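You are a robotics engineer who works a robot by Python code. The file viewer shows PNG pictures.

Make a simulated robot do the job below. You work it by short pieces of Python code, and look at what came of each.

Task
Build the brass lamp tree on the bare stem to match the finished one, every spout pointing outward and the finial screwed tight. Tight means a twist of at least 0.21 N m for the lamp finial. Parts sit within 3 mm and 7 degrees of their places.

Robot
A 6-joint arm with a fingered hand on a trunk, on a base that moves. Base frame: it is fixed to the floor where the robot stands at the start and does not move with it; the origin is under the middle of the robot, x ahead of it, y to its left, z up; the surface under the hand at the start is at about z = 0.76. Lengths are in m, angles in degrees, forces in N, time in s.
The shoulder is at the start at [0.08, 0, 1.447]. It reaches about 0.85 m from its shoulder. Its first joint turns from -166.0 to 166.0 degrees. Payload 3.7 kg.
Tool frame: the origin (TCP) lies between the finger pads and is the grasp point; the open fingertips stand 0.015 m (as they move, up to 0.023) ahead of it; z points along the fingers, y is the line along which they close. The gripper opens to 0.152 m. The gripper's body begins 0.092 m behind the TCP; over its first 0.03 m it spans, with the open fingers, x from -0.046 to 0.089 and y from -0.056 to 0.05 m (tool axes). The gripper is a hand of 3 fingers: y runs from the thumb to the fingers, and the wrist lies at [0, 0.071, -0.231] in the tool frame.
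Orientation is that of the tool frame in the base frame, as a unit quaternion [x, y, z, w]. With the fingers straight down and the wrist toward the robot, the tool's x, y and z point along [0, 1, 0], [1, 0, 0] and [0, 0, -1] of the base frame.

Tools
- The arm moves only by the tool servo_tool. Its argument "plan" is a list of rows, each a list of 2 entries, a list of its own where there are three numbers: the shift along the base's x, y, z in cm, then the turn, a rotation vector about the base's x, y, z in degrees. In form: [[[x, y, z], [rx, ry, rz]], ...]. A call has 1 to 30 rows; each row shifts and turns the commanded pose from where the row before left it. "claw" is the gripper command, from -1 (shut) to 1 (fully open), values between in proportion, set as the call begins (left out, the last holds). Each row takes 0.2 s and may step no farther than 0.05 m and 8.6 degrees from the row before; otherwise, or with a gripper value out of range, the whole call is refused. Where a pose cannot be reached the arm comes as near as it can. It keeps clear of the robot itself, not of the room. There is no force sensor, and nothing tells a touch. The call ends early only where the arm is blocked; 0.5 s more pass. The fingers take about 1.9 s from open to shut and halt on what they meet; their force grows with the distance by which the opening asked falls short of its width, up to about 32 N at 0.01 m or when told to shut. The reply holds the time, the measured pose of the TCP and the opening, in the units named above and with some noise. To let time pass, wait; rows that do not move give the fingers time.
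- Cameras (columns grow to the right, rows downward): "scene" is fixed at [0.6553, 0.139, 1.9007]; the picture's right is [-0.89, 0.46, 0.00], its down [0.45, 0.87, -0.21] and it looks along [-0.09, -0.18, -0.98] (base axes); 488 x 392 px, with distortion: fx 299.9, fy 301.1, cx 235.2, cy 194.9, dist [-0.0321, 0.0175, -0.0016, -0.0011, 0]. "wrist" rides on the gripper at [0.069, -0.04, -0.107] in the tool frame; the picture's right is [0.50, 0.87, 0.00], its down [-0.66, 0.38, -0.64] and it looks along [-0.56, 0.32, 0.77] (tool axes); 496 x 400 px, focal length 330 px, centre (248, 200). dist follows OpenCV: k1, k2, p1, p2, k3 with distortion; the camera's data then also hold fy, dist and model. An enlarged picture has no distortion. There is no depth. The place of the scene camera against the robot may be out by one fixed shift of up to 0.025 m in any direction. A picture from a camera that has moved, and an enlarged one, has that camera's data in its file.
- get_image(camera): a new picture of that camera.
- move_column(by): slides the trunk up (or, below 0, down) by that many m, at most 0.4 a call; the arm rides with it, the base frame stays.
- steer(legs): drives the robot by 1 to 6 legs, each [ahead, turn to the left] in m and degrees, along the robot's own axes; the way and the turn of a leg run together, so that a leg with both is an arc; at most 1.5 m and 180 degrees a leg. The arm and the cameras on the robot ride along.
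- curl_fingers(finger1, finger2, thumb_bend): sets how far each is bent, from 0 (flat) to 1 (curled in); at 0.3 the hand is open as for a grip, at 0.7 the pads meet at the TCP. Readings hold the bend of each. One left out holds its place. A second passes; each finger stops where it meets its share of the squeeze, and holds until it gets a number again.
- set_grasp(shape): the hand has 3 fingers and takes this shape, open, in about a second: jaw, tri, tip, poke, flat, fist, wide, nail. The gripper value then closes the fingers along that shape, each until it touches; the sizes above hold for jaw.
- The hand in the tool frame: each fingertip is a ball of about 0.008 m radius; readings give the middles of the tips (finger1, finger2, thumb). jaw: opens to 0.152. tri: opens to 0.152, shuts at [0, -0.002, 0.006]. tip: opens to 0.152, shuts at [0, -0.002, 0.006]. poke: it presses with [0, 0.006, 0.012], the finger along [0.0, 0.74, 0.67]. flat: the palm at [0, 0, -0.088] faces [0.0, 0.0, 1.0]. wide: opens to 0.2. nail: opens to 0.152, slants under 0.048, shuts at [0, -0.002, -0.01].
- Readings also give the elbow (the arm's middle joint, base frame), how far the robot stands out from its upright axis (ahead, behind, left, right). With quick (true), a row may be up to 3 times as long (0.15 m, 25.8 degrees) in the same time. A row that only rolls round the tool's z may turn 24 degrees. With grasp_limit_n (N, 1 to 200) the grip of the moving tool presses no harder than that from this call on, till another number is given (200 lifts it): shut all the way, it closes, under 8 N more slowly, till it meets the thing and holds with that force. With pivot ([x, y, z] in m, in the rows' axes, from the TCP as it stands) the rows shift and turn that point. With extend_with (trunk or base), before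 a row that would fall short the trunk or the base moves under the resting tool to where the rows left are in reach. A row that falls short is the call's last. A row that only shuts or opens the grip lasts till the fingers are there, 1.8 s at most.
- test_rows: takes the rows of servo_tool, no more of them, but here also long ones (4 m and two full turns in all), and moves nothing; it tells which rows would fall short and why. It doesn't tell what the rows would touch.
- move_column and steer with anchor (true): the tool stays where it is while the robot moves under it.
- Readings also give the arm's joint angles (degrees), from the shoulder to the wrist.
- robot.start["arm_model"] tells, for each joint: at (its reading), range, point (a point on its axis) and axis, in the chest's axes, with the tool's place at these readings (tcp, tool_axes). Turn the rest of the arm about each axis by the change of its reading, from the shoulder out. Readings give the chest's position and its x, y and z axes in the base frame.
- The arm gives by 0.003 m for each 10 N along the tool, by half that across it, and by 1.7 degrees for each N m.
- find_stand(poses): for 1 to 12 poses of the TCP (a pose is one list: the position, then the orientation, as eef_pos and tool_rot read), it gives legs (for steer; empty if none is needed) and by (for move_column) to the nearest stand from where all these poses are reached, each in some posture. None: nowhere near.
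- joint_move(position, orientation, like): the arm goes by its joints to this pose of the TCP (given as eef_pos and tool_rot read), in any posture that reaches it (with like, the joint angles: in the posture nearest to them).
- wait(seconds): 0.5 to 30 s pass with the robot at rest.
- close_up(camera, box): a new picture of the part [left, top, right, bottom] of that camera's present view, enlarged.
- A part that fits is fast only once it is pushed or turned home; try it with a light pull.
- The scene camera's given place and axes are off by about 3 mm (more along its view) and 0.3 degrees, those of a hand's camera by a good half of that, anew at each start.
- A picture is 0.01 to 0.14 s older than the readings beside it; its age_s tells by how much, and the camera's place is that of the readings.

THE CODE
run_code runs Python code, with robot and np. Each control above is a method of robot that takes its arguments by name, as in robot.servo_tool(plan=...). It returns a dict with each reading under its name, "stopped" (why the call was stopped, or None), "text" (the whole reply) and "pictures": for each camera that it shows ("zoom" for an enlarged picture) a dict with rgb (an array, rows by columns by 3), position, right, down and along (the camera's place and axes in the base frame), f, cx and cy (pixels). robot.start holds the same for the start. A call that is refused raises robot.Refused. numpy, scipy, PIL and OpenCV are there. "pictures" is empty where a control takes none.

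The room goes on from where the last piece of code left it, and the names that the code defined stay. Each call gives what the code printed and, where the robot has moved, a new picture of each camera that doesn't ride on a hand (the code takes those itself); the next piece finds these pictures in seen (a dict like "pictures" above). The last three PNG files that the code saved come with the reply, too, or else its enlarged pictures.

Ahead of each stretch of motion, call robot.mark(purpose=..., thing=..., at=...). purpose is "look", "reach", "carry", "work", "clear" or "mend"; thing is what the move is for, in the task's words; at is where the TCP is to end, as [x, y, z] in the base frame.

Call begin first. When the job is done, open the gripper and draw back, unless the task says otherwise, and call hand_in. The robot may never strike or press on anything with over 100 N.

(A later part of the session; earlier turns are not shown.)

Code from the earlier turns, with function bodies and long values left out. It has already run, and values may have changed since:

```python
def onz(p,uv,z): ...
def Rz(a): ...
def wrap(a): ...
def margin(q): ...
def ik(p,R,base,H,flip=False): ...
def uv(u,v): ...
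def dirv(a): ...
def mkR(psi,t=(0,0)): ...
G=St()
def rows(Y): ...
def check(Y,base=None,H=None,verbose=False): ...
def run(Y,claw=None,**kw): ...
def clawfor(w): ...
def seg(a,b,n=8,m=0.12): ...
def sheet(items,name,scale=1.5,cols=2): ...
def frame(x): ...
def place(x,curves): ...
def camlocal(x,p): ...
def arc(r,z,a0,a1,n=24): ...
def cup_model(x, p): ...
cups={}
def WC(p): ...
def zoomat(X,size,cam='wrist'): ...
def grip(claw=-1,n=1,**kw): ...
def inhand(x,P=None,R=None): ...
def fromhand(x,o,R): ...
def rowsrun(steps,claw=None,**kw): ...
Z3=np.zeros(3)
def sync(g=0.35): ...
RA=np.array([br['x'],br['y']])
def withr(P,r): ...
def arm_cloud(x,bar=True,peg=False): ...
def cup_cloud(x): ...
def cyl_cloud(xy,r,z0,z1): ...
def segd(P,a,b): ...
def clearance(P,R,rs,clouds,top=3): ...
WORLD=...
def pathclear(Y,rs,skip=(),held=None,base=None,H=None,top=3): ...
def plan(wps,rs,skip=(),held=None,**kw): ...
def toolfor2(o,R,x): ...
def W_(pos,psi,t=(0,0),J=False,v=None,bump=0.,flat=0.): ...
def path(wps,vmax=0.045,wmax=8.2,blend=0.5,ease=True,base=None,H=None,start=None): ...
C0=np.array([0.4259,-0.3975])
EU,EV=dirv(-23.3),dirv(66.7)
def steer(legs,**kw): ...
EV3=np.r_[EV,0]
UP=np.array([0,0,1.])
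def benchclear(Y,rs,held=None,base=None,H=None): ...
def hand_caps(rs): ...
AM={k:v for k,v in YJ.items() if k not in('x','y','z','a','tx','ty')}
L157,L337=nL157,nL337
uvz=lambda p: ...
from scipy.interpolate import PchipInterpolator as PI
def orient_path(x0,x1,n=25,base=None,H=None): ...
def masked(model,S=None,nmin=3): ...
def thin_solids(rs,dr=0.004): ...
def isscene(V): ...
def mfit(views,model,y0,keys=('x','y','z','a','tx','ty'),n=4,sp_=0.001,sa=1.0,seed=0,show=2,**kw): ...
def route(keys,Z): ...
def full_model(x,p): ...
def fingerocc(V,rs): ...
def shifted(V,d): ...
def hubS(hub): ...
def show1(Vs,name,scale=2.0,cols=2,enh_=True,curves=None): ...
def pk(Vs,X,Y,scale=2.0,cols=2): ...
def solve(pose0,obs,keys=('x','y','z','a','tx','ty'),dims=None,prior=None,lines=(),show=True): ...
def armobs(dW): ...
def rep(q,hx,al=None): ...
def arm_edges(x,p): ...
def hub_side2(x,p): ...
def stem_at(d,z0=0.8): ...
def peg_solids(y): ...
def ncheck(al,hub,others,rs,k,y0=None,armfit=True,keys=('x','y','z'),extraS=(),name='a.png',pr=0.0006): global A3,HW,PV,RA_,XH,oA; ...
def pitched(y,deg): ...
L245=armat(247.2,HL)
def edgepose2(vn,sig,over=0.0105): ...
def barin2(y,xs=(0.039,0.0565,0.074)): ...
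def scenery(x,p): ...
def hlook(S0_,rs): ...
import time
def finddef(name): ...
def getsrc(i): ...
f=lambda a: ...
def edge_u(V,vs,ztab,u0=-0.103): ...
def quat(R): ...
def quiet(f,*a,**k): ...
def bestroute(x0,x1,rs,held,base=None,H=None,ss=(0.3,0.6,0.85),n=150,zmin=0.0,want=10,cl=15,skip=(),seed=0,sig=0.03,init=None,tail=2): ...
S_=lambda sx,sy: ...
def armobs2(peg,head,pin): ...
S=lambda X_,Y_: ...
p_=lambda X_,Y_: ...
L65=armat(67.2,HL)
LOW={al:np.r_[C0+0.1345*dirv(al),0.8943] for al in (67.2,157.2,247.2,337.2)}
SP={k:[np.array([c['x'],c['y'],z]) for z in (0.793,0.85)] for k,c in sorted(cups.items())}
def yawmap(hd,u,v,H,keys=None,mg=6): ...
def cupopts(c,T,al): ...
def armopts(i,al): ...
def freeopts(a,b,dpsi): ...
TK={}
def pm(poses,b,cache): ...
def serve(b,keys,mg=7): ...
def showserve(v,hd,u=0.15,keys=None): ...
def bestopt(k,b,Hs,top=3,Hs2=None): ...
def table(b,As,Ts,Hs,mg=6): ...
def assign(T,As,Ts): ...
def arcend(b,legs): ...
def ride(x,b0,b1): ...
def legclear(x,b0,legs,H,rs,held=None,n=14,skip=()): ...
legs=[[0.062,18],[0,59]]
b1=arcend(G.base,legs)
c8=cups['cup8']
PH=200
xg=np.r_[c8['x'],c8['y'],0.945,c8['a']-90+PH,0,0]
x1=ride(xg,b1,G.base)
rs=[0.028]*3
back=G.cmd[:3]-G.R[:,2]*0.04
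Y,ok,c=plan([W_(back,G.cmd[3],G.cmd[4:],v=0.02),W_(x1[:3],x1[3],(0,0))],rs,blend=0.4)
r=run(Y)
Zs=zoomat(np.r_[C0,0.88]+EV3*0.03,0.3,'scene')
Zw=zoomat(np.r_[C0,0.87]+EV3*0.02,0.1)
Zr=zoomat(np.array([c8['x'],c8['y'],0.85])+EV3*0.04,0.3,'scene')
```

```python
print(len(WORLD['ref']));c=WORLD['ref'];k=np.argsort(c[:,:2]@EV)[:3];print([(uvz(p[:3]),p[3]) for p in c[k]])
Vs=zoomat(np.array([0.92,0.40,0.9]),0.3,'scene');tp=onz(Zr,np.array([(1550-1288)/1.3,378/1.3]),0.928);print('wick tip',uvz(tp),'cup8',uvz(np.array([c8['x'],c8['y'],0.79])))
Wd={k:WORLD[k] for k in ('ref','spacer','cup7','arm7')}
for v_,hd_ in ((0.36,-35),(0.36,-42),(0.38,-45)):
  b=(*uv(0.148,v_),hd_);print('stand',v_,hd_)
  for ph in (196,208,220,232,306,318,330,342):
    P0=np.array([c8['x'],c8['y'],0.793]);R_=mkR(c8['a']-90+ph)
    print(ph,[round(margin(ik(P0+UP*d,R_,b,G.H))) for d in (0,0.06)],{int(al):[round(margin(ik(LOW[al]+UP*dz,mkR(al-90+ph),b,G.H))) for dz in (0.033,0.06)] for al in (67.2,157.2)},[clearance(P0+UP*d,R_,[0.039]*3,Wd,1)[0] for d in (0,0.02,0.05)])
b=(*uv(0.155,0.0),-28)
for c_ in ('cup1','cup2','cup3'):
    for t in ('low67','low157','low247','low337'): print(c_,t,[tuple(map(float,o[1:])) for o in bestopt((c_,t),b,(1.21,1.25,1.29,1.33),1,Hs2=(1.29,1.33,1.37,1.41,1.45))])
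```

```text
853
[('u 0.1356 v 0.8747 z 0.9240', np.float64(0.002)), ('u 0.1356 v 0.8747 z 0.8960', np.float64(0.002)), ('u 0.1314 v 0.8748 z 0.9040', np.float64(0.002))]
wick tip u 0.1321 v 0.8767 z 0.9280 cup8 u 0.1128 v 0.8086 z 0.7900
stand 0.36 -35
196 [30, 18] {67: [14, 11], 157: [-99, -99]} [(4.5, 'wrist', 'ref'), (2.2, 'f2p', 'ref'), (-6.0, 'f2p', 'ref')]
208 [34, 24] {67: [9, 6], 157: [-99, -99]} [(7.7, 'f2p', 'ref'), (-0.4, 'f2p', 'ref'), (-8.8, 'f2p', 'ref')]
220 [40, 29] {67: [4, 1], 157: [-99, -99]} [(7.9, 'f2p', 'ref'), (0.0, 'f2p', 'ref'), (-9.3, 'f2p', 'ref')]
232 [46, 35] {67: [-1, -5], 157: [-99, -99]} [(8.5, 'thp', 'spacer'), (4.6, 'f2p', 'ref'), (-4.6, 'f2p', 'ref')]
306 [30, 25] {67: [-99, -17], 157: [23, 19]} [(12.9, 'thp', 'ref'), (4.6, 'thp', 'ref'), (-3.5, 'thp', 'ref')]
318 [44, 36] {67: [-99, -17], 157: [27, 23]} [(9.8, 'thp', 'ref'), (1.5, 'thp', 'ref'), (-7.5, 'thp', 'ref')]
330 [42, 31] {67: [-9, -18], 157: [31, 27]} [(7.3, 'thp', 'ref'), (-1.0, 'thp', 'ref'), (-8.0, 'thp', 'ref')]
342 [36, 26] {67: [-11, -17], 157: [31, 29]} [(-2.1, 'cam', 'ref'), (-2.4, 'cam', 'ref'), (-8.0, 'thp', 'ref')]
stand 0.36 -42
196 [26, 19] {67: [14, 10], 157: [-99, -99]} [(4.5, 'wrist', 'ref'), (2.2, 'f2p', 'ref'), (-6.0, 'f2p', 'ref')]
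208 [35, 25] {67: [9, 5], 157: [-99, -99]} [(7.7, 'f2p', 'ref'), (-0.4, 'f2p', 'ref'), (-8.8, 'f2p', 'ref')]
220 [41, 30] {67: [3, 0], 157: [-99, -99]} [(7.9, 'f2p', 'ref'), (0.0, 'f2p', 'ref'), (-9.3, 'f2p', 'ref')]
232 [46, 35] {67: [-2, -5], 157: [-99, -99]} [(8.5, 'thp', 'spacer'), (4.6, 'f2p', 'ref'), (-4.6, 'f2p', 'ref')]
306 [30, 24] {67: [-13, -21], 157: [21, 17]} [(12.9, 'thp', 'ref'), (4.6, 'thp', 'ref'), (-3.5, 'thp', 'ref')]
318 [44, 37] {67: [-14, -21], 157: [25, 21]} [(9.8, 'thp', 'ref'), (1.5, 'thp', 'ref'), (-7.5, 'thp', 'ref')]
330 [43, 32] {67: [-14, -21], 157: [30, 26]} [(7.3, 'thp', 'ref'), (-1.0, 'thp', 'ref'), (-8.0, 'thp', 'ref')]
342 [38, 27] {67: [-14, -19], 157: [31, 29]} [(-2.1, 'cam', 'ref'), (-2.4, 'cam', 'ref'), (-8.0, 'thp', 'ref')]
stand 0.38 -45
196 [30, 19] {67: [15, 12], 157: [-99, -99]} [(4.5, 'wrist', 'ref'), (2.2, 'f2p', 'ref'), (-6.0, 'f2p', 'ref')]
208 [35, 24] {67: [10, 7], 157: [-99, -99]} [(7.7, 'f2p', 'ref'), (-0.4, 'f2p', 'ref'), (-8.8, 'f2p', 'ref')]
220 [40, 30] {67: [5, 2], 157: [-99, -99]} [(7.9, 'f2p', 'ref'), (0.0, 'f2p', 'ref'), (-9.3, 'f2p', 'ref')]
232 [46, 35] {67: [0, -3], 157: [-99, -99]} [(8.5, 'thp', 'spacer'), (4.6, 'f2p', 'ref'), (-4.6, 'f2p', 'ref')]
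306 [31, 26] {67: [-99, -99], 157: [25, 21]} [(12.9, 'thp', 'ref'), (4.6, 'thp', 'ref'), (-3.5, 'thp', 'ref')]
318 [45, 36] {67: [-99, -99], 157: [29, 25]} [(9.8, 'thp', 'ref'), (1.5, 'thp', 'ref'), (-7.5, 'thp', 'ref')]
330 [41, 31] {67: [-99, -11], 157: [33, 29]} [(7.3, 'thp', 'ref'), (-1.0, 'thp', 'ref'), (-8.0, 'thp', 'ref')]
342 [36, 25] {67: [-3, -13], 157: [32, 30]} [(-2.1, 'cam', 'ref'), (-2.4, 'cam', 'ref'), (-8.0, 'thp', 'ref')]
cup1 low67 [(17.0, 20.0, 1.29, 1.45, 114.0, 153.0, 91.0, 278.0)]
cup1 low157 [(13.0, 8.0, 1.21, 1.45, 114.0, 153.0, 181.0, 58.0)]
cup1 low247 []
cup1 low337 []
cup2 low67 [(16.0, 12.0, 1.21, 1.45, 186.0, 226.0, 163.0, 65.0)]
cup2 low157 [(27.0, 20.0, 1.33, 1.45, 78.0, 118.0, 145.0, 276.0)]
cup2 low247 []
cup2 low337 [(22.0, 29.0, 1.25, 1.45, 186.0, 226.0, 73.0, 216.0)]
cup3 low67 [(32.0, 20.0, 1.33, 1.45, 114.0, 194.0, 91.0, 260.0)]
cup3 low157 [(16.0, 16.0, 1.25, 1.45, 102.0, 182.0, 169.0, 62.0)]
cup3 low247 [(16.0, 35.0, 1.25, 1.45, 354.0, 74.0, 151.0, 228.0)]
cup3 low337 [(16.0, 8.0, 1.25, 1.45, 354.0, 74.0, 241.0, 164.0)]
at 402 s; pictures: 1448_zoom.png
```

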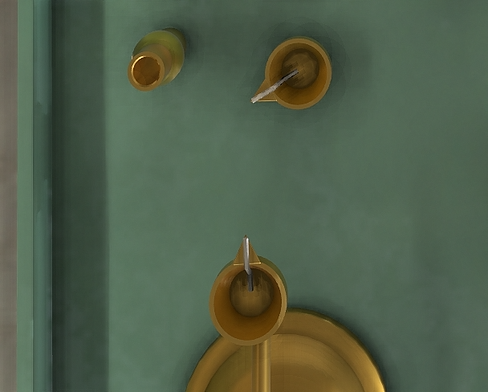

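```python
xr=mfit([Vs],cup_model,dict(c8,x=onz(Vs,np.array([247,297.]),0.9265)[0],y=onz(Vs,np.array([247,297.]),0.9265)[1],z=0.9265,a=246.7),keys=('x','y','a'),n=3)
print(uvz(np.array([xr['x'],xr['y'],xr['z']])))
c=WORLD['ref'];near=(np.linalg.norm(c[:,:2]-[xr['x'],xr['y']],axis=1)<0.046)&(c[:,2]>0.88)&(c[:,2]<0.94);print(near.sum())
Cr=np.array([xr['x'],xr['y']])+0.1345*EV
WORLD['ref']=np.concatenate([c[~near],cup_cloud(xr),withr(np.array([[*(np.array([xr['x'],xr['y']])+0.04*dirv(xr['a'])),0.93]]),0.004),arm_cloud(dict(AM,x=Cr[0]-0.0203*EV[0],y=Cr[1]-0.0203*EV[1],z=0.8603,a=246.7,tx=0,ty=0,L=0.1142))])
Wd={k:WORLD[k] for k in ('ref','spacer','cup7','arm7')}
for ph in (192,198,204,315):
    P0=np.array([c8['x'],c8['y'],0.793]);R_=mkR(c8['a']-90+ph)
    print(ph,[clearance(P0+UP*d-EV3*e,R_,[0.039]*3,Wd,1)[0] for d,e in ((0,0),(0.02,0),(0.035,0.01),(0.06,0.03))])
```

```text
92 {'x': 0.9094, 'y': 0.3861, 'a': 247.1}
   91 {'x': 0.9094, 'y': 0.3861, 'a': 247.0}
u 0.1341 v 0.9110 z 0.9265
27
192 [(3.7, 'wrist', 'ref'), (4.2, 'f2p', 'ref'), (6.1, 'f2p', 'ref'), (27.5, 'f2p', 'ref')]
198 [(5.0, 'wrist', 'ref'), (5.5, 'f2p', 'ref'), (6.9, 'f2p', 'ref'), (26.1, 'f2p', 'ref')]
204 [(6.7, 'wrist', 'ref'), (1.5, 'f2p', 'ref'), (4.7, 'f2p', 'ref'), (25.3, 'f2p', 'ref')]
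315 [(12.1, 'palm', 'ref'), (4.8, 'thp', 'ref'), (6.2, 'thp', 'ref'), (26.7, 'thp', 'ref')]
at 402 s; pictures: none, as the robot has not moved
```

```python
c=WORLD['ref']
def limit(P,R_,rs,c):
    o=[]
    for nm,a,b,r_ in hand_caps(rs):
        d=segd(c[:,:3],P+R_@a,P+R_@b)-c[:,3]-r_;i=d.argmin();o.append((round(d[i]*1e3,1),nm,uvz(c[i,:3]),c[i,3]))
    return sorted(o)[:3]
print(limit(P0,mkR(c8['a']-90+198),[0.039]*3,c));print(limit(P0+UP*0.02,mkR(c8['a']-90+198),[0.039]*3,c))
r0=finddef('clearance');print(r0)
for i in range(60,70):
    for l in getsrc(i).splitlines():
        if "'ref'" in l: print(i,l[:600])
```

```text
[(np.float64(5.0), 'wrist', 'u 0.0904 v 0.8802 z 0.9280', np.float64(0.002)), (np.float64(9.3), 'palm', 'u 0.1344 v 0.8710 z 0.9300', np.float64(0.004)), (np.float64(11.4), 'f2p', 'u 0.1148 v 0.8758 z 0.8800', np.float64(0.002))]
[(np.float64(5.5), 'f2p', 'u 0.1148 v 0.8758 z 0.8800', np.float64(0.002)), (np.float64(11.7), 'wrist', 'u 0.1025 v 0.9236 z 1.0380', np.float64(0.002)), (np.float64(14.4), 'palm', 'u 0.1344 v 0.8710 z 0.9300', np.float64(0.004))]
(66, 'def clearance(P,R,rs,clouds,top=3):\n    out=[]\n    for nm,a,b,r in hand_caps(rs):\n        a=P+R@a;b=P+R@b\n        for k,c in clouds.items(): out.append((round(float((segd(c[:,:3],a,b)-c[:,3]).min()-r)*1e3,1),nm,k))\n    return sorted(out)[:top]')
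67 'ref':np.r_[cyl_cloud(RA,0.13,0.99,1.04)[::7],cyl_cloud(RA,0.175,0.88,0.93)[::7]]}
at 402 s; pictures: none, as the robot has not moved
```

```python
print(RA,Cr)
def lampcloud(C,a0):
    P=[cyl_cloud(C,0.03,0.84,0.86),cyl_cloud(C,0.018,0.86,1.06),cyl_cloud(C,0.03,0.95,0.97),cyl_cloud(C,0.075,0.76,0.78)]
    for k in range(4):
        for al,L,z in ((a0+90*k,0.1142,0.8603),(a0+45+90*k,0.0697,0.9695)):
            s=C+0.0203*dirv(al);d=C+(0.0203+L)*dirv(al)
            P+=[arm_cloud(dict(AM,x=s[0],y=s[1],z=z,a=al,tx=0,ty=0,L=L)),cup_cloud(dict(c8,x=d[0],y=d[1],z=z+0.066,a=al)),withr(np.array([[*(d+0.039*dirv(al)),z+0.069]]),0.004)]
    return np.concatenate(P)
Cr=np.array([xr['x'],xr['y']])-0.1345*dirv(247.0);WORLD['ref']=lampcloud(Cr,247.0)
Wd={k:WORLD[k] for k in ('ref','spacer','cup7','arm7')}
for ph in (192,198,204,315):
    R_=mkR(c8['a']-90+ph)
    print(ph,[clearance(P0+UP*d-EV3*e,R_,[0.039]*3,Wd,1)[0] for d,e in ((0,0),(0.02,0),(0.035,0.01),(0.06,0.03))])
for dl in (0,-3): legclear(G.cmd,G.base,[[0.062,18],[0,59+dl]],G.H,[0.028]*3)
```

```text
[0.9631 0.5119] [0.9626 0.5097]
192 [(6.8, 'wrist', 'ref'), (15.3, 'palm', 'ref'), (20.2, 'f2p', 'ref'), (28.2, 'f2p', 'ref')]
198 [(9.3, 'wrist', 'ref'), (15.5, 'palm', 'ref'), (19.6, 'f2p', 'ref'), (26.7, 'f2p', 'ref')]
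204 [(11.2, 'palm', 'ref'), (15.5, 'palm', 'ref'), (19.9, 'f2p', 'ref'), (26.5, 'f2p', 'ref')]
315 [(12.9, 'palm', 'ref'), (15.5, 'palm', 'ref'), (19.8, 'thp', 'ref'), (27.3, 'thp', 'ref')]
drive clear [('ref', (24.3, 'f2d')), ('L65', (41.2, 'tht')), ('wall', (159.2, 'f2t'))] max base u 0.148 end u 0.148 v 0.360 hd -35.2
drive clear [('L65', (41.2, 'tht')), ('ref', (45.4, 'f2m')), ('wall', (159.2, 'f2t'))] max base u 0.148 end u 0.148 v 0.360 hd -38.2
at 402 s; pictures: none, as the robot has not moved
```

```python
PH=199;psg=c8['a']-90+PH
robot.mark(purpose='reach',thing='cup',at=[float(c8['x']),float(c8['y']),0.793])
r=steer([[0.062,18],[0,56.5]]);print(uvz(G.P),np.array(G.base[:2])@EU,np.array(G.base[:2])@EV)
rs=[0.040]*3
print([round(margin(ik(P0+UP*d,mkR(psg),G.base,G.H))) for d in (0,0.06)],[round(margin(ik(LOW[67.2]+UP*dz,mkR(67.2-90+PH),G.base,G.H))) for dz in (0.033,0.06)])
Ppre=P0+UP*0.04-EV3*0.012
Y,ok,c=plan([W_(P0+UP*0.09-EV3*0.035,psg,(0,0)),W_(Ppre,psg,(0,0))],rs,blend=0.5)
assert ok and c>8
r=run(Y,claw=clawfor(0.064));sync();print(r['fingertips'])
Zc=zoomat(P0-UP*0.008,0.09);X=mfit([fingerocc(Zc,rs)],masked(cup_model,thin_solids(rs)),c8,keys=('x','y','z','a'),n=6,sp_=0.0015,sa=2,ks=(20,12,8,5,3,2),show=2)
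show1([Zc,WC(G.W)],'a.png',curves=[cup_model(X,Zc),[]])
```

```text
t=405.7 P=[0.8515 0.274  0.9457] psi=108.7 tilt=[ 0.1 -0.2] w=0.0397 H=1.319 q=[-51, 41, 0, 76, -42, -108, -112]
  base [0.277, 0.2714, -37.7] [  0.278   0.274 -37.921]
u 0.1253 v 0.7851 z 0.9457 0.14735555941391937 0.361682331763401
[31, 20] [13, 10]
rows 4 min margin 9.8 end margin 22.9 max joint step 7.5 max tilt 0.2
  clear mm [(14.8, 'ref', 'f2p', 3), (27.2, 'cup8', 'f2t', 4), (42.9, 'spacer', 'thm', 4)]
t=407.0 P=[0.8446 0.2882 0.83  ] psi=110.5 tilt=[0. 0.] w=0.0628 H=1.319 q=[-53, 37, 0, 60, -40, -92, -98]
  lag mm/deg [ 0.4 -0.8 -2.6] [-0.02  0.02  0.01]
[[0.0354, 0.0196, 0.0062], [-0.0356, 0.0189, 0.0061], [0.0007, -0.041, 0.0066]]
   84 {'x': 0.8492, 'y': 0.3012, 'z': 0.7902, 'a': 2.0}
   83 {'x': 0.8492, 'y': 0.3012, 'z': 0.7902, 'a': 2.0}
at 407 s; pictures: scene, a.png
```

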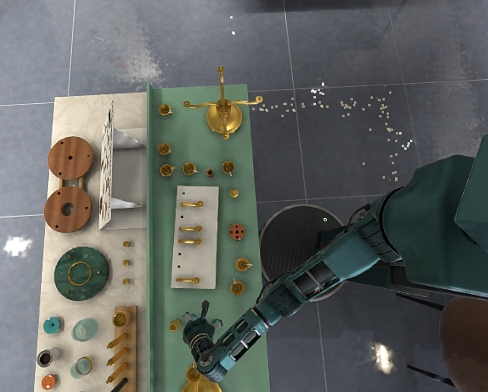

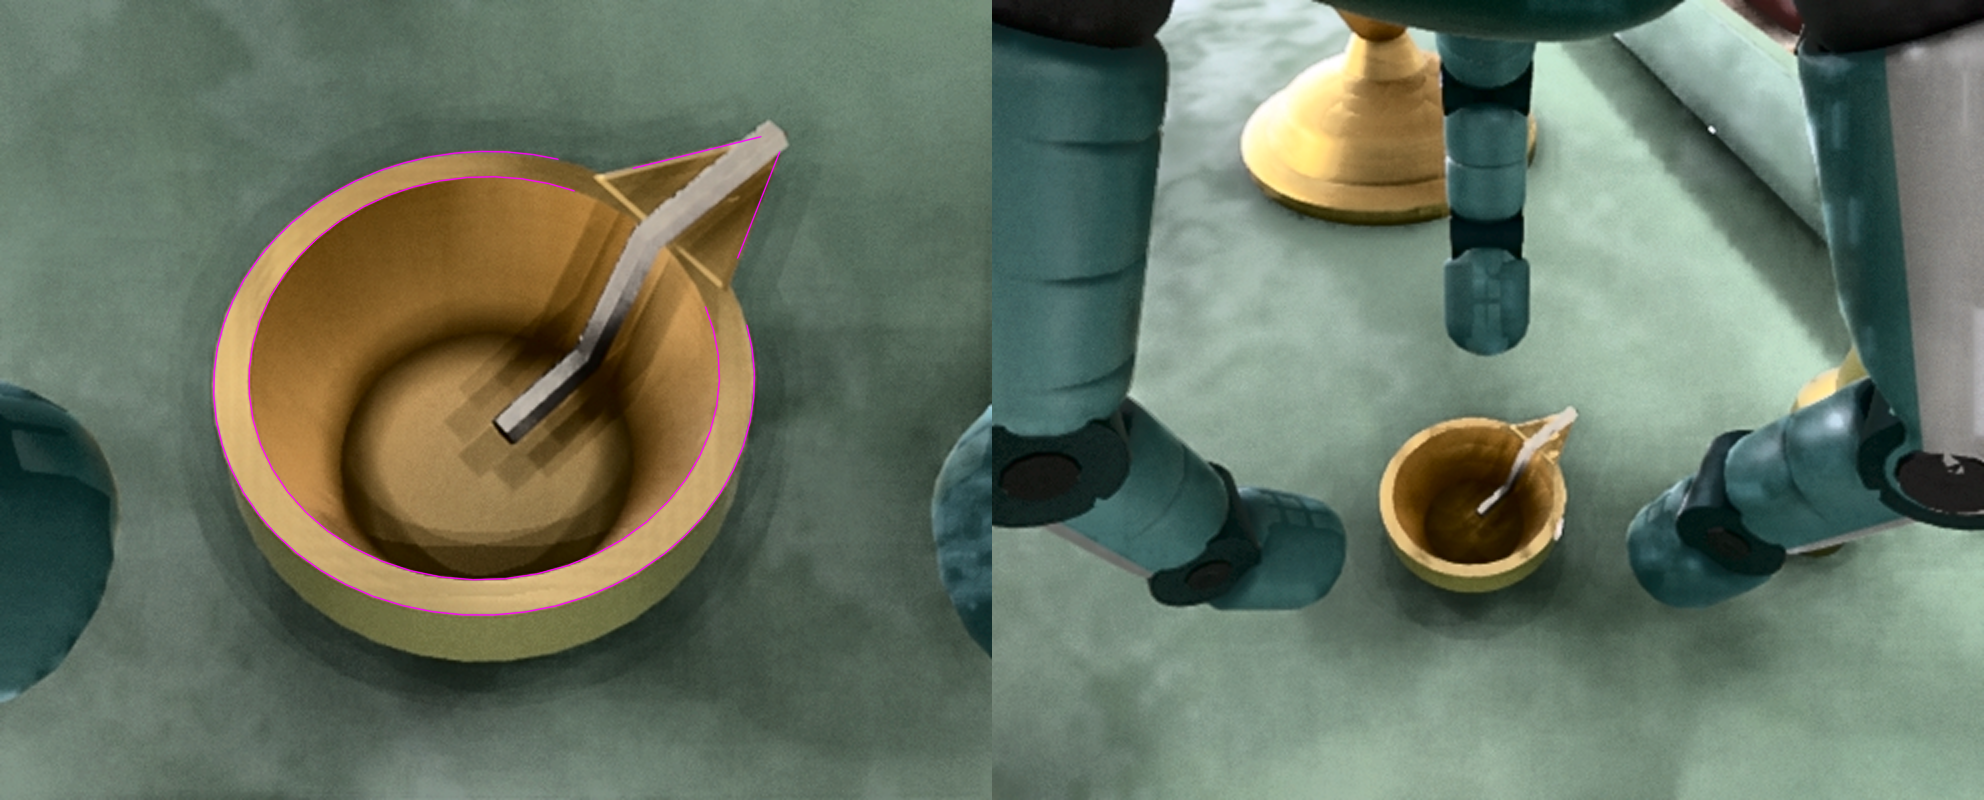

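```python
def cuplook(X0,rs,keys=('x','y','z','a'),name='a.png',n=5,sp_=0.001,sa=1.5,prior=None):
    Zc=fingerocc(zoomat(np.array([X0['x'],X0['y'],X0['z']-0.004]),0.09),rs);m=masked(cup_model2,thin_solids(rs,0.005))
    X=mfit([Zc],m,dict(X0,tx=X0.get('tx',0),ty=X0.get('ty',0)),keys=keys,n=n,sp_=sp_,sa=sa,ks=(16,10,6,4,3,2),show=2,**({'prior':prior} if prior else {}))
    o,R=inhand(X);print('cup in tool',o.round(4),'axis',(-R[:,2]).round(3),'phi %.1f'%(np.degrees(np.arctan2(R[1,0],R[0,0]))%360),G.last['fingertips'])
    if name: show1([Zc,WC(G.W)],name,curves=[m(X,Zc),[]],scale=1.6)
    return X
def cup_model2(x,p):
    cs=cup_model(x,p)
    if not isscene(p):
        xv=dict(x,**x['vis']) if 'vis' in x else x;c=camlocal(xv,p);az=np.degrees(np.arctan2(c[1],c[0]))
        cs+=place(x,[arc(x['R'],-x.get('band',0.0095),az-50,az+50,24)])
    return cs
X=cuplook(X,rs,keys=('x','y','z','a','band'),name=None)
Pg=np.array([X['x'],X['y'],X['z']+0.002]);d=Pg-G.P-(G.cmd[:3]-G.P)*0.5;print(d)
dl=d*[1,1,0]
r=rowsrun([(dl*0.5+UP*d[2]*0.2,Z3),(dl*0.45+UP*d[2]*0.3,Z3),(dl*0.05+UP*d[2]*0.27,Z3),(UP*d[2]*0.16,Z3),(UP*d[2]*0.07,Z3)])
X=cuplook(X,rs)
```

```text
Traceback (most recent call last):
  File "code404", line 3, in cuplook
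    X=mfit([Zc],m,dict(X0,tx=X0.get('tx',0),ty=X0.get('ty',0)),keys=keys,n=n,sp_=sp_,sa=sa,ks=(16,10,6,4,3,2),show=2,**({'prior':prior} if prior else {}))
  File "code248", line 29, in mfit
    res.append(fit3(views,model,y,list(keys),**kw))
               ~~~~^^^^^^^^^^^^^^^^^^^^^^^^^^^^^^^
  File "code248", line 19, in fit3
    f0=f(p);J=np.stack([(f(p+0.02*e_)-f0)/0.02 for e_ in np.eye(len(p))],1);w=1/(1+(f0/fs)**2);w[len(f0)-len(p)-len(prior):]=1
  File "code248", line 13, in f
    y=dict(xv);y.update({kk:xv[kk]+p[i]*sc[i] for i,kk in enumerate(keys)});r=[]
                            ~~^^^^
KeyError: 'band'
at 407 s; pictures: 1455_zoom.png
```

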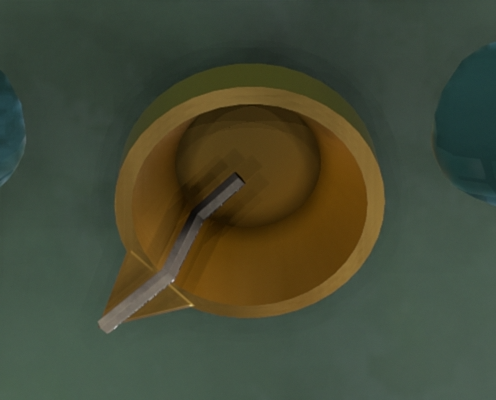

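```python
X=cuplook(dict(X,band=0.0095),rs,keys=('x','y','z','a','band'),name=None)
Pg=np.array([X['x'],X['y'],X['z']+0.002]);d=Pg-G.P-(G.cmd[:3]-G.P)*0.5;print(d)
dl=d*[1,1,0]
r=rowsrun([(dl*0.5+UP*d[2]*0.2,Z3),(dl*0.45+UP*d[2]*0.3,Z3),(dl*0.05+UP*d[2]*0.27,Z3),(UP*d[2]*0.16,Z3),(UP*d[2]*0.07,Z3)])
X=cuplook(X,rs)
```

```text
104 {'x': 0.8492, 'y': 0.3012, 'z': 0.7902, 'a': 2.0, 'band': 0.009}
   85 {'x': 0.8492, 'y': 0.3011, 'z': 0.7902, 'a': 2.0, 'band': 0.0083}
cup in tool [-0.0088  0.0105  0.0398] axis [ 0.    -0.001  1.   ] phi 198.5 [[0.0354, 0.0196, 0.0062], [-0.0356, 0.0189, 0.0061], [0.0007, -0.041, 0.0066]]
[ 0.0045  0.0125 -0.0388]
t=408.2 P=[0.8501 0.3005 0.7937] psi=110.5 tilt=[ 0.  -0.1] w=0.0629 H=1.319 q=[-54, 40, 0, 46, -40, -84, -90]
  cmd [  0.8493   0.3017   0.7932 110.5131   0.008    0.0028] lag mm [ 1.3 -0.9  0.3]
   101 {'x': 0.8501, 'y': 0.3011, 'z': 0.7906, 'a': 1.7}
   100 {'x': 0.8501, 'y': 0.3011, 'z': 0.7906, 'a': 1.7}
cup in tool [-0.0002  0.0006  0.0032] axis [0.002 0.    1.   ] phi 198.8 [[0.0354, 0.0196, 0.0062], [-0.0356, 0.0189, 0.0061], [0.0007, -0.041, 0.0066]]
Traceback (most recent call last):
  File "code405", line 5, in <module>
    X=cuplook(X,rs)
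  File "code404", line 5, in cuplook
    if name: show1([Zc,WC(G.W)],name,curves=[m(X,Zc),[]],scale=1.6)
             ~~~~~^^^^^^^^^^^^^^^^^^^^^^^^^^^^^^^^^^^^^^^^^^^^^^^^^
  File "code318", line 9, in show1
    T=np.zeros((int(400*scale),int(496*scale),3),np.uint8);T[:im.shape[0],:im.shape[1]]=im;ims.append(T)
                                                           ~^^^^^^^^^^^^^^^^^^^^^^^^^^^
ValueError: could not broadcast input array from shape (640,794,3) into shape (640,793,3)
at 408 s; pictures: scene, 1456_zoom.png, 1459_zoom.png
```

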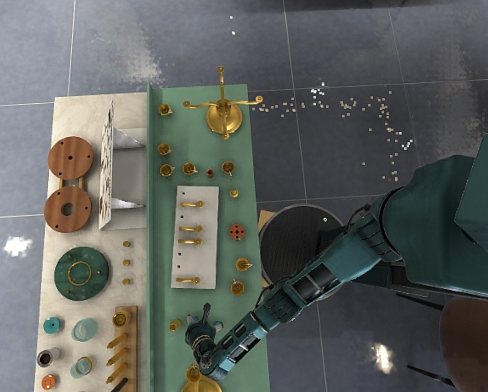

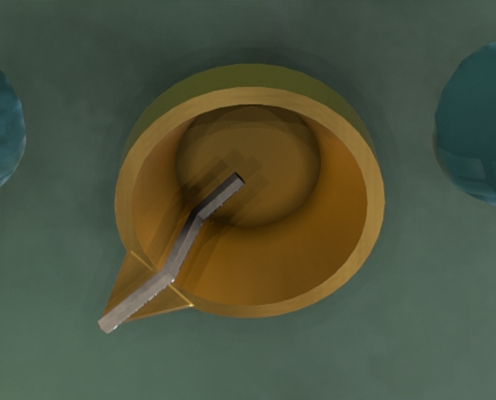

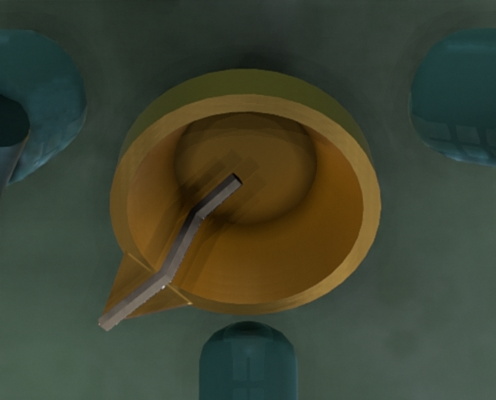

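```python
def cuplook(X0,rs,keys=('x','y','z','a'),name='a.png',n=5,sp_=0.001,sa=1.5,prior=None):
    Zc=fingerocc(zoomat(np.array([X0['x'],X0['y'],X0['z']-0.004]),0.09),rs);m=masked(cup_model2,thin_solids(rs,0.005))
    X=mfit([Zc],m,dict(X0,tx=X0.get('tx',0),ty=X0.get('ty',0),band=0.009),keys=keys,n=n,sp_=sp_,sa=sa,ks=(16,10,6,4,3,2),show=2,**({'prior':prior} if prior else {}))
    o,R=inhand(X);print('cup in tool',o.round(4),'axis',(-R[:,2]).round(3),'phi %.1f'%(np.degrees(np.arctan2(R[1,0],R[0,0]))%360),G.last['fingertips'])
    if name: show1([Zc,WC(G.W)],name,curves=[m(X,Zc),[]],scale=1.5)
    return X
r=grip(-1,grasp_limit_n=16);rs=[0.032]*3
X=cuplook(dict(c8,x=0.8501,y=0.3011,z=0.7906,a=1.7),rs,keys=('x','y','z','a','tx','ty'))
```

```text
t=410.3 P=[0.8503 0.3009 0.7933] psi=110.5 tilt=[ 0.  -0.1] w=0.0403 H=1.319 q=[-54, 40, 0, 45, -40, -84, -90]
tips [[0.0238, 0.013, 0.0062], [-0.0251, 0.014, 0.0063], [0.0004, -0.0281, 0.0062]] bend [0.6, 0.59, 0.6]
   78 {'x': 0.8504, 'y': 0.3017, 'z': 0.7909, 'a': 1.0, 'tx': 0.4, 'ty': 0.3}
   77 {'x': 0.8504, 'y': 0.3017, 'z': 0.7908, 'a': 1.0, 'tx': 0.4, 'ty': 0.3}
cup in tool [-0.0004  0.0008  0.0024] axis [0.005 0.009 1.   ] phi 199.5 [[0.0238, 0.013, 0.0062], [-0.0251, 0.014, 0.0063], [0.0004, -0.0281, 0.0062]]
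at 410 s; pictures: scene, a.png
```

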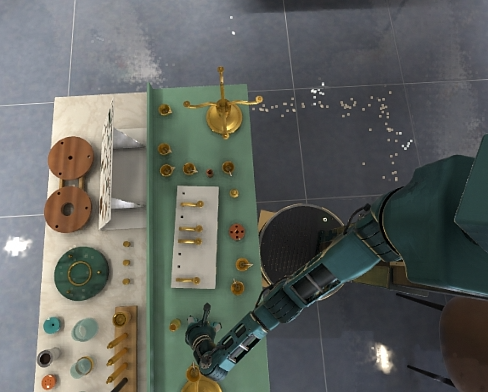

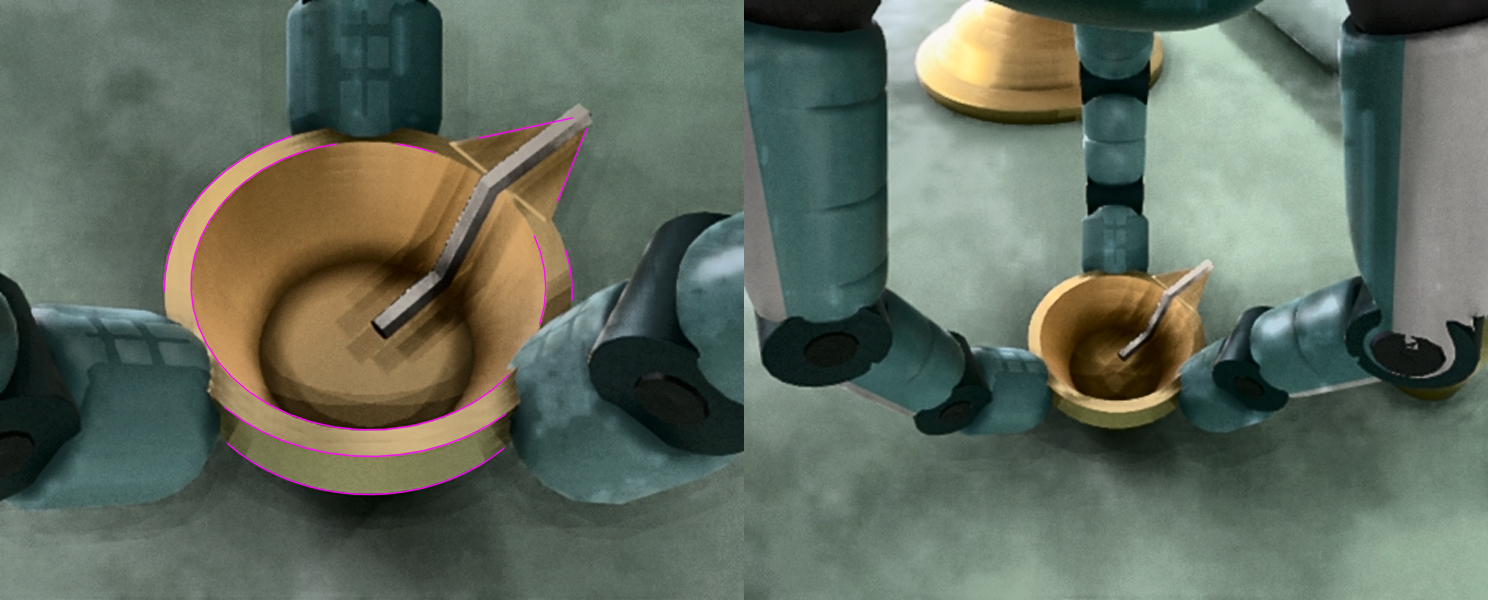

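```python
def bestroute(x0,x1,rs,held,base=None,H=None,ss=(0.25,0.5,0.75),n=150,zmin=0.0,want=10,cl=15,skip=(),seed=0,sig=0.03,init=None,tail=1,head=1,upright=False,N=25):
    base=base or G.base;H=H or G.H;rng=np.random.default_rng(seed);s=np.linspace(0,1,N)
    Z=orient_path(x0,x1,n=N,base=base,H=H)
    if upright:
        p1=Z[-1,3]+wrap(x1[3]-Z[-1,3]);Z[:,3]=x0[3]+(p1-x0[3])*s;Z[:,4:]=x0[4:]+(np.array(x1[4:])-x0[4:])*s[:,None]
    line=lambda a: x0[:3]+(x1[:3]-x0[:3])*a
    def ev(K,full=False):
        keys=[(0,x0[:3])]+list(zip(ss,K))+[(1,x1[:3])];f=PI([k[0] for k in keys],np.array([k[1] for k in keys]));Yz=np.c_[f(s),Z[:,3:]]
        Q_=[ik(p[:3],mkR(p[3],p[4:]),base,H) for p in Yz];m_=np.array([margin(q) for q in Q_[1:-1]]);mg=m_.min();D=np.linalg.norm(np.diff(Yz[:,:3],axis=0),axis=1);Ln=D.sum()
        jump=max([np.abs(a-b).max() for a,b in zip(Q_[:-1],Q_[1:]) if a is not None and b is not None]+[0])
        c_=min(mg,want)+np.minimum(m_-want,0).mean()-Ln*25-D.max()*N*5-max(0,zmin-Yz[1:-1,2].min())*1000-max(0,jump-30)
        if full:
            c=quiet(pathclear,Yz[head:len(Yz)-tail:2],rs,skip,held,base,H);c=c[0][0] if c else 99;c_+=min(c-cl,0)
            return c_,mg,c,Ln,keys
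        return c_
    cands=[np.array(init)] if init is not None else []
    cands+=[np.array([line(a) for a in ss]),np.array([Z[int(a*(N-1)),:3] for a in ss])]+[np.array([line(a)+UP*h_*np.sin(np.pi*a) for a in ss]) for h_ in (0.04,0.08)]
    E=[ev(K,True) for K in cands];i=int(np.argmax([e[0] for e in E]));K,b=cands[i],E[i]
    for i in range(n):
        K2=K+rng.normal(size=K.shape)*sig*rng.choice([0.25,1])*(rng.random((len(K),1))<0.6)
        if ev(K2)>b[0]:
            e=ev(K2,True)
            if e[0]>b[0]: K,b=K2,e
    print('route margin %.1f clear %.1f length %.3f turn %.0f'%(*b[1:4],Z[-1,3]-Z[0,3]),[uvz(k) for k in K]);return route(b[4],Z)
def cupcaps(o,R): return [(o+R@[0,0,-0.004],o+R@[0,0,-0.005],0.024),(o+R@[0,0,-0.02],o+R@[0,0,-0.0205],0.017),(o+R@[0.02,0,0],o+R@[0.036,0,0.001],0.005)]
def cupat(T,al,dz=0): return dict(c8,x=T[0],y=T[1],z=T[2]+0.032+dz,a=al,tx=0,ty=0)
CAMD=np.r_[dirv(330),0]
XC=dict(X);oC,RC=inhand(XC);WORLD.pop('cup8')
Pf,psf,tf=toolfor2(oC,RC,cupat(LOW[67.2],67.2))
robot.mark(purpose='carry',thing='cup',at=[float(v) for v in Pf])
r=rowsrun([(UP*0.005,Z3),(UP*0.012-EV3*0.004,Z3),(UP*0.012-EV3*0.010,Z3),(UP*0.005-EV3*0.006,Z3)])
XC=cuplook(fromhand(XC,oC,RC),rs,keys=('x','y','z','a','tx','ty'));oC,RC=inhand(XC);held=cupcaps(oC,RC)
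Pf,psf,tf=toolfor2(oC,RC,cupat(LOW[67.2],67.2));Pp=Pf+UP*0.024-mkR(psf)@CAMD*0.016
wps=bestroute(G.cmd,np.r_[Pp,psf,tf],rs,held,upright=True,n=300,cl=25,want=9,sig=0.04,tail=3)
Y,ok,c=plan(wps,rs,held=held,wmax=8.5,blend=0.4)
print(robot.test_rows(plan=rows(Y[::2]))['text'].split('\n')[0])
```

```text
t=411.6 P=[0.8411 0.2826 0.8287] psi=110.5 tilt=[ 0.1 -0. ] w=0.0403 H=1.319 q=[-53, 36, 0, 62, -40, -92, -99]
  cmd [  0.8414   0.2833   0.8272 110.5131   0.008    0.0028] lag mm [-0.3 -0.5  1.4]
   75 {'x': 0.8414, 'y': 0.2836, 'z': 0.8261, 'a': 1.0, 'tx': 0.6, 'ty': 0.3}
   75 {'x': 0.8413, 'y': 0.2835, 'z': 0.8262, 'a': 1.0, 'tx': 0.6, 'ty': 0.3}
cup in tool [-0.0005  0.0009  0.0026] axis [0.002 0.01  1.   ] phi 199.5 [[0.0238, 0.013, 0.0062], [-0.0251, 0.014, 0.0063], [0.0004, -0.0281, 0.0062]]
route margin -32.1 clear 24.7 length 0.695 turn -294 ['u 0.0624 v 0.6246 z 0.8535', 'u 0.0606 v 0.4332 z 0.8590', 'u 0.0558 v 0.2644 z 0.8818']
rows 36 min margin -32.2 end margin 7.6 max joint step 8.3 max tilt 0.6
  clear mm [(7.3, 'L65', 'held', 35), (23.6, 'arm1', 'held', 21), (26.8, 'arm7', 'f2d', 9)]
would fall short: row 3, 4, 5, 6, 7, 8, 9, 10, 11, 12, 13, 14, 15, 16, 17, 18 (row 3: joint 5 at its end (1 is at the shoulder); short by 0.03 m and 12.0 degrees; another posture of the arm reaches the last pose; with extend_with the robot looks for a place from which the rows are in reach)
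at 412 s; pictures: scene, a.png
```

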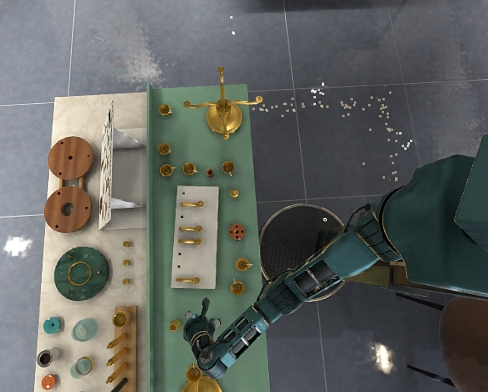

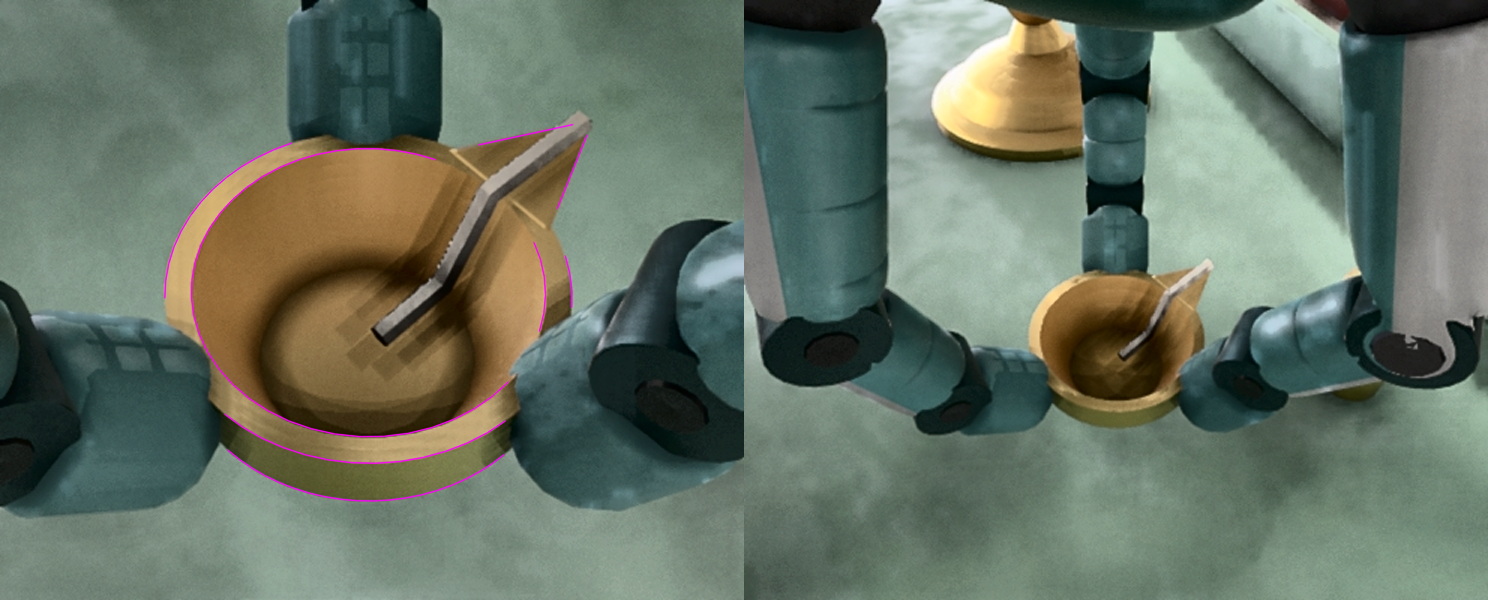

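```python
Z=orient_path(G.cmd,np.r_[Pp,psf,tf])
for z in Z[::3]: print(uvz(z[:3]),z[3:].round(0))
wps=bestroute(G.cmd,np.r_[Pp,psf,tf],rs,held,upright=False,n=400,cl=25,want=8,sig=0.03,tail=2)
Y,ok,c=plan(wps,rs,held=held,wmax=8.5,blend=0.4);benchclear(Y,rs,held)
print(robot.test_rows(plan=rows(Y[::2]))['text'].split('\n')[0])
```

```text
u 0.1122 v 0.7895 z 0.8272 [111.   0.   0.]
u 0.1853 v 0.7479 z 0.8416 [ 76.   9. -18.]
u 0.2542 v 0.6640 z 0.8694 [ 38.   4. -37.]
u 0.2927 v 0.5434 z 0.8978 [ -2. -14. -45.]
u 0.2852 v 0.4092 z 0.9176 [-45. -32. -37.]
u 0.2335 v 0.2895 z 0.9267 [-86. -40. -20.]
u 0.1538 v 0.2043 z 0.9297 [-123.  -33.   -3.]
u 0.0668 v 0.1587 z 0.9355 [-155.  -18.    4.]
u -0.0125 v 0.1445 z 0.9529 [-183.    0.   -1.]
route margin 7.8 clear 26.0 length 0.704 turn -294 ['u 0.0492 v 0.6295 z 0.8272', 'u 0.0354 v 0.4810 z 0.8557', 'u 0.0546 v 0.2904 z 0.8665']
rows 37 min margin 7.6 end margin 7.6 max joint step 9.1 max tilt 49.2
  clear mm [(6.3, 'L65', 'held', 36), (26.3, 'arm7', 'held', 8), (27.8, 'arm1', 'held', 24)]
  bench (0.027, 'held', 0)
every row is in reach
at 412 s; pictures: scene
```

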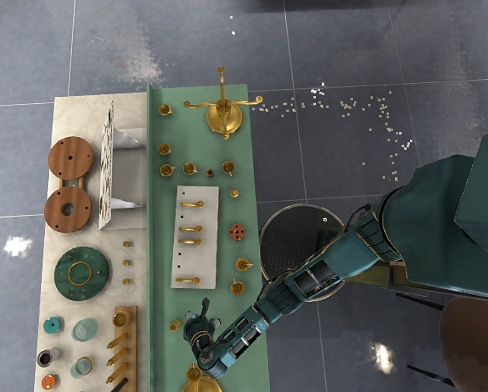

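```python
def bestroute(x0,x1,rs,held,base=None,H=None,ss=(0.22,0.45,0.68,0.87),n=250,zmin=0.0,want=8,cl=22,skip=(),seed=0,sig=0.03,init=None,kt=1.0,N=25,wt=0.0,ramp=3):
    """position keys (and the share kt of the joint path's lean) searched for joint margin, clearance and length"""
    base=base or G.base;H=H or G.H;rng=np.random.default_rng(seed);s=np.linspace(0,1,N);x0=np.array(x0,float);x1=np.array(x1,float)
    Z0=orient_path(x0,x1,n=N,base=base,H=H);T0=x0[4:]+(x1[4:]-x0[4:])*s[:,None]
    def cl_(y):
        c=quiet(pathclear,np.array([y,y]),rs,skip,held,base,H);return c[0][0] if c else 99
    c0,c1=cl_(x0),cl_(x1);need=np.minimum(cl,np.minimum(c0+np.arange(N)*ramp,c1+np.arange(N)[::-1]*ramp))
    clouds=[v for k,v in WORLD.items() if k not in skip];C=np.concatenate(clouds)
    from scipy.spatial import cKDTree
    tree=cKDTree(C[:,:3]);HCp=hand_caps(rs);caps=[(a,b,r) for nm,a,b,r in HCp]+list(held or [])
    pts=np.concatenate([a+(b-a)*np.linspace(0,1,max(2,int(np.linalg.norm(b-a)/0.008)+1))[:,None] for a,b,r in caps]);rad=np.concatenate([[r]*max(2,int(np.linalg.norm(b-a)/0.008)+1) for a,b,r in caps])
    line=lambda a: x0[:3]+(x1[:3]-x0[:3])*a
    def ev(K,k,full=False):
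        Z=Z0.copy();Z[:,4:]=T0+(Z0[:,4:]-T0)*k
        keys=[(0,x0[:3])]+list(zip(ss,K))+[(1,x1[:3])];f=PI([k_[0] for k_ in keys],np.array([k_[1] for k_ in keys]));Yz=np.c_[f(s),Z[:,3:]];Rs=[mkR(p[3],p[4:]) for p in Yz]
        Q_=[ik(p[:3],R_,base,H) for p,R_ in zip(Yz,Rs)];m_=np.array([margin(q) for q in Q_]);wn=np.minimum(want,np.minimum(m_[0]+np.arange(N),m_[-1]+np.arange(N)[::-1]));df=np.minimum(m_-wn,0)
        D=np.linalg.norm(np.diff(Yz[:,:3],axis=0),axis=1);Ln=D.sum();acc=np.linalg.norm(np.diff(Yz[:,:3],2,axis=0),axis=1).sum()
        jump=max([np.abs(a-b).max() for a,b in zip(Q_[:-1],Q_[1:]) if a is not None and b is not None]+[0])
        X_=np.array([p[:3]+pts@R_.T for p,R_ in zip(Yz,Rs)]);d,i=tree.query(X_.reshape(-1,3),distance_upper_bound=0.12);i=np.minimum(i,len(C)-1)
        cc=np.minimum(((d-C[i,3]).reshape(N,-1)-rad).min(1),(X_[:,:,2]-rad).min(1)-0.76)*1e3;dc=np.minimum(cc-need,0)[1:-1]
        c_=df.min()+df.mean()+dc.min()+dc.mean()-Ln*25-D.max()*N*5-acc*30-max(0,zmin-Yz[1:-1,2].min())*1000-max(0,jump-30)-wt*np.linalg.norm(Z[:,4:]-T0,axis=1).max()
        return c_,m_[1:-1].min(),cc[2:-2].min(),Ln,keys,Z
    cands=[np.array(init)] if init is not None else []
    cands+=[np.array([line(a) for a in ss]),np.array([Z0[int(a*(N-1)),:3] for a in ss])]+[np.array([line(a)+UP*h_*np.sin(np.pi*a) for a in ss]) for h_ in (0.04,0.08,0.14)]
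    E=[ev(K,kt) for K in cands];i=int(np.argmax([e[0] for e in E]));K,b,k=cands[i],E[i],kt
    for i in range(n):
        sg=sig*rng.choice([0.15,0.4,1]);K2=K+rng.normal(size=K.shape)*sg*(rng.random((len(K),1))<0.5)+rng.normal(size=3)*sg*0.5*np.sin(np.pi*np.array(ss))[:,None]
        k2=float(np.clip(k+rng.normal()*sg*3,0,1.2)) if wt else k;e=ev(K2,k2)
        if e[0]>b[0]: K,b,k=K2,e,k2
    print('route margin %.1f clear %.1f length %.3f turn %.0f lean share %.2f'%(*b[1:4],Z0[-1,3]-Z0[0,3],k),[uvz(k_) for k_ in K]);return route(b[4],b[5])
t0=time.time()
wps=bestroute(G.cmd,np.r_[Pp,psf,tf],rs,held,n=900,cl=28,want=6,wt=0.15,ramp=4);print(time.time()-t0)
Y,ok,c=plan(wps,rs,held=held,wmax=8.5,blend=0.4);benchclear(Y,rs,held)
print(robot.test_rows(plan=rows(Y[::2]))['text'].split('\n')[0])
```

```text
route margin 6.0 clear 28.2 length 0.693 turn -294 lean share 1.07 ['u 0.0622 v 0.6363 z 0.8482', 'u 0.0380 v 0.4736 z 0.8704', 'u 0.0641 v 0.3303 z 0.8846', 'u 0.0421 v 0.2237 z 0.9186']
10.958725452423096
rows 37 min margin 5.9 end margin 7.6 max joint step 9.5 max tilt 52.5
  clear mm [(9.9, 'L65', 'held', 36), (28.0, 'arm7', 'held', 9), (32.6, 'ref', 'f2p', 1)]
  bench (0.027, 'held', 0)
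every row is in reach
at 412 s; pictures: scene
```

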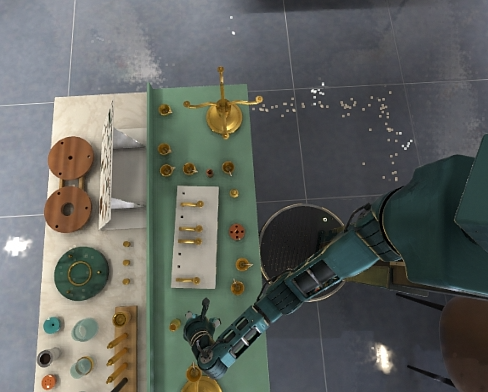

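```python
def go(wps,rs,held=None,claw=None,skip=(),minclear=2,blend=0.4,wmax=8.4,**kw):
    """one flowing call; rows a little longer than usual where 30 would not do"""
    w=wmax;Y=path(wps,start=G.cmd,wmax=w,blend=blend)
    while len(Y)>31: w*=1.04;Y=path(wps,start=G.cmd,wmax=w,blend=blend)
    ok=check(Y);cl=pathclear(Y,rs,skip,held);c=cl[0][0] if cl else 99
    R_=np.array(rows(Y));big=np.linalg.norm(R_[:,1],axis=1).max()>8.59 or np.linalg.norm(R_[:,0],axis=1).max()>4.99
    if not ok or c<minclear or w>14: raise RuntimeError('path not ok')
    if big: kw['quick']=True
    r=run(Y,claw,**kw);sync();return r
def cupsolids(x):
    o,R=frame(x);return [('c',o+R@[0,0,-0.0045],o+R@[0,0,-0.0046],0.0255)]
def dish_model(x,p):
    """origin: centre of the dish's top; rim, side and pin"""
    xv=dict(x,**x['vis']) if 'vis' in x else x;c=camlocal(xv,p);az=np.degrees(np.arctan2(c[1],c[0]));Rd=x.get('Rd',0.0129)
    cs=[arc(Rd,0,az+95,az+265,30),arc(Rd,-0.0026,az-80,az+80,30),arc(Rd-0.0002,0,az-70,az+70,16)]
    if x.get('pin',1):
        w=0.00345;K=np.array([[w,w],[-w,w],[-w,-w],[w,-w]]);far=int(np.floor(((az+180)%360)/90));t=0.0015/w
        for i in range(4):
            j=(i+1)%4
            if i!=far: cs+=[seg([*K[i],0.0003],[*K[i],0.0071],6)]
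            if far not in (i,j): cs+=[seg([*K[i],0],[*K[j],0],7),seg([*K[i],0.0072],[*K[j],0.0072],7)]
            cs+=[seg([*K[i]*t,0.0102],[*K[j]*t,0.0102],4)]
    return place(x,cs)
print(finddef('masked')[1]);print(finddef('thin_solids')[1])
r=go(wps,rs,held)
XC=cuplook(fromhand(XC,oC,RC),rs,keys=('x','y','z','a','tx','ty'),name=None)
T=LOW[67.2];XD=dict(x=T[0],y=T[1],z=T[2],a=67.2,tx=0,ty=0)
Zd=zoomat(T,0.05);show1([Zd,WC(G.W)],'a.png',curves=[dish_model(XD,Zd),[]])
```

```text
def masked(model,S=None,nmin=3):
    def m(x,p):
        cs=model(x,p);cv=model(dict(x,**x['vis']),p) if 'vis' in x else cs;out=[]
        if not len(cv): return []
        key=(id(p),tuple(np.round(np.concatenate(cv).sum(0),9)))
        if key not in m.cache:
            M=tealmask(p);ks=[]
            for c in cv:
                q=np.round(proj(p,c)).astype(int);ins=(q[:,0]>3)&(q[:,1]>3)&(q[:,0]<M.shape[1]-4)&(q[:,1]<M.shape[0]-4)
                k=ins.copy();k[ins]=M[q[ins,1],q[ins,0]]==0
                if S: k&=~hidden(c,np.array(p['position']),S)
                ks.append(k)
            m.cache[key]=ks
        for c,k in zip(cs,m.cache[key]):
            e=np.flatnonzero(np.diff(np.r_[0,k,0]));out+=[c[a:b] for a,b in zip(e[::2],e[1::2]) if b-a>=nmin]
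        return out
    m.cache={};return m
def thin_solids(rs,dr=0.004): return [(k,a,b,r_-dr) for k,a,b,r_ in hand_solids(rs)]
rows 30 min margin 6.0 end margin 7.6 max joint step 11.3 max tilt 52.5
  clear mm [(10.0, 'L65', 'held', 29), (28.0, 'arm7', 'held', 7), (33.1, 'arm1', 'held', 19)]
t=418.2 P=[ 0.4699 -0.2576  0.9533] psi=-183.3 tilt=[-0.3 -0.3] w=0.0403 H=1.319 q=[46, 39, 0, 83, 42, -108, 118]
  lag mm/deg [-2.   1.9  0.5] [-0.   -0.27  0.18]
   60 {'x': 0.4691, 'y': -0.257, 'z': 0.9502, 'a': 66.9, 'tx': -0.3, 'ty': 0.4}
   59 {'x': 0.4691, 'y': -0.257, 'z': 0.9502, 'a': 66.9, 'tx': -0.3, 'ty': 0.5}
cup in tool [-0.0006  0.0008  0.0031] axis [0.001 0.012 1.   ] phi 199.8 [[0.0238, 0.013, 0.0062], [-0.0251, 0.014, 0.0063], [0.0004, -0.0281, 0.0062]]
at 418 s; pictures: scene, a.png
```

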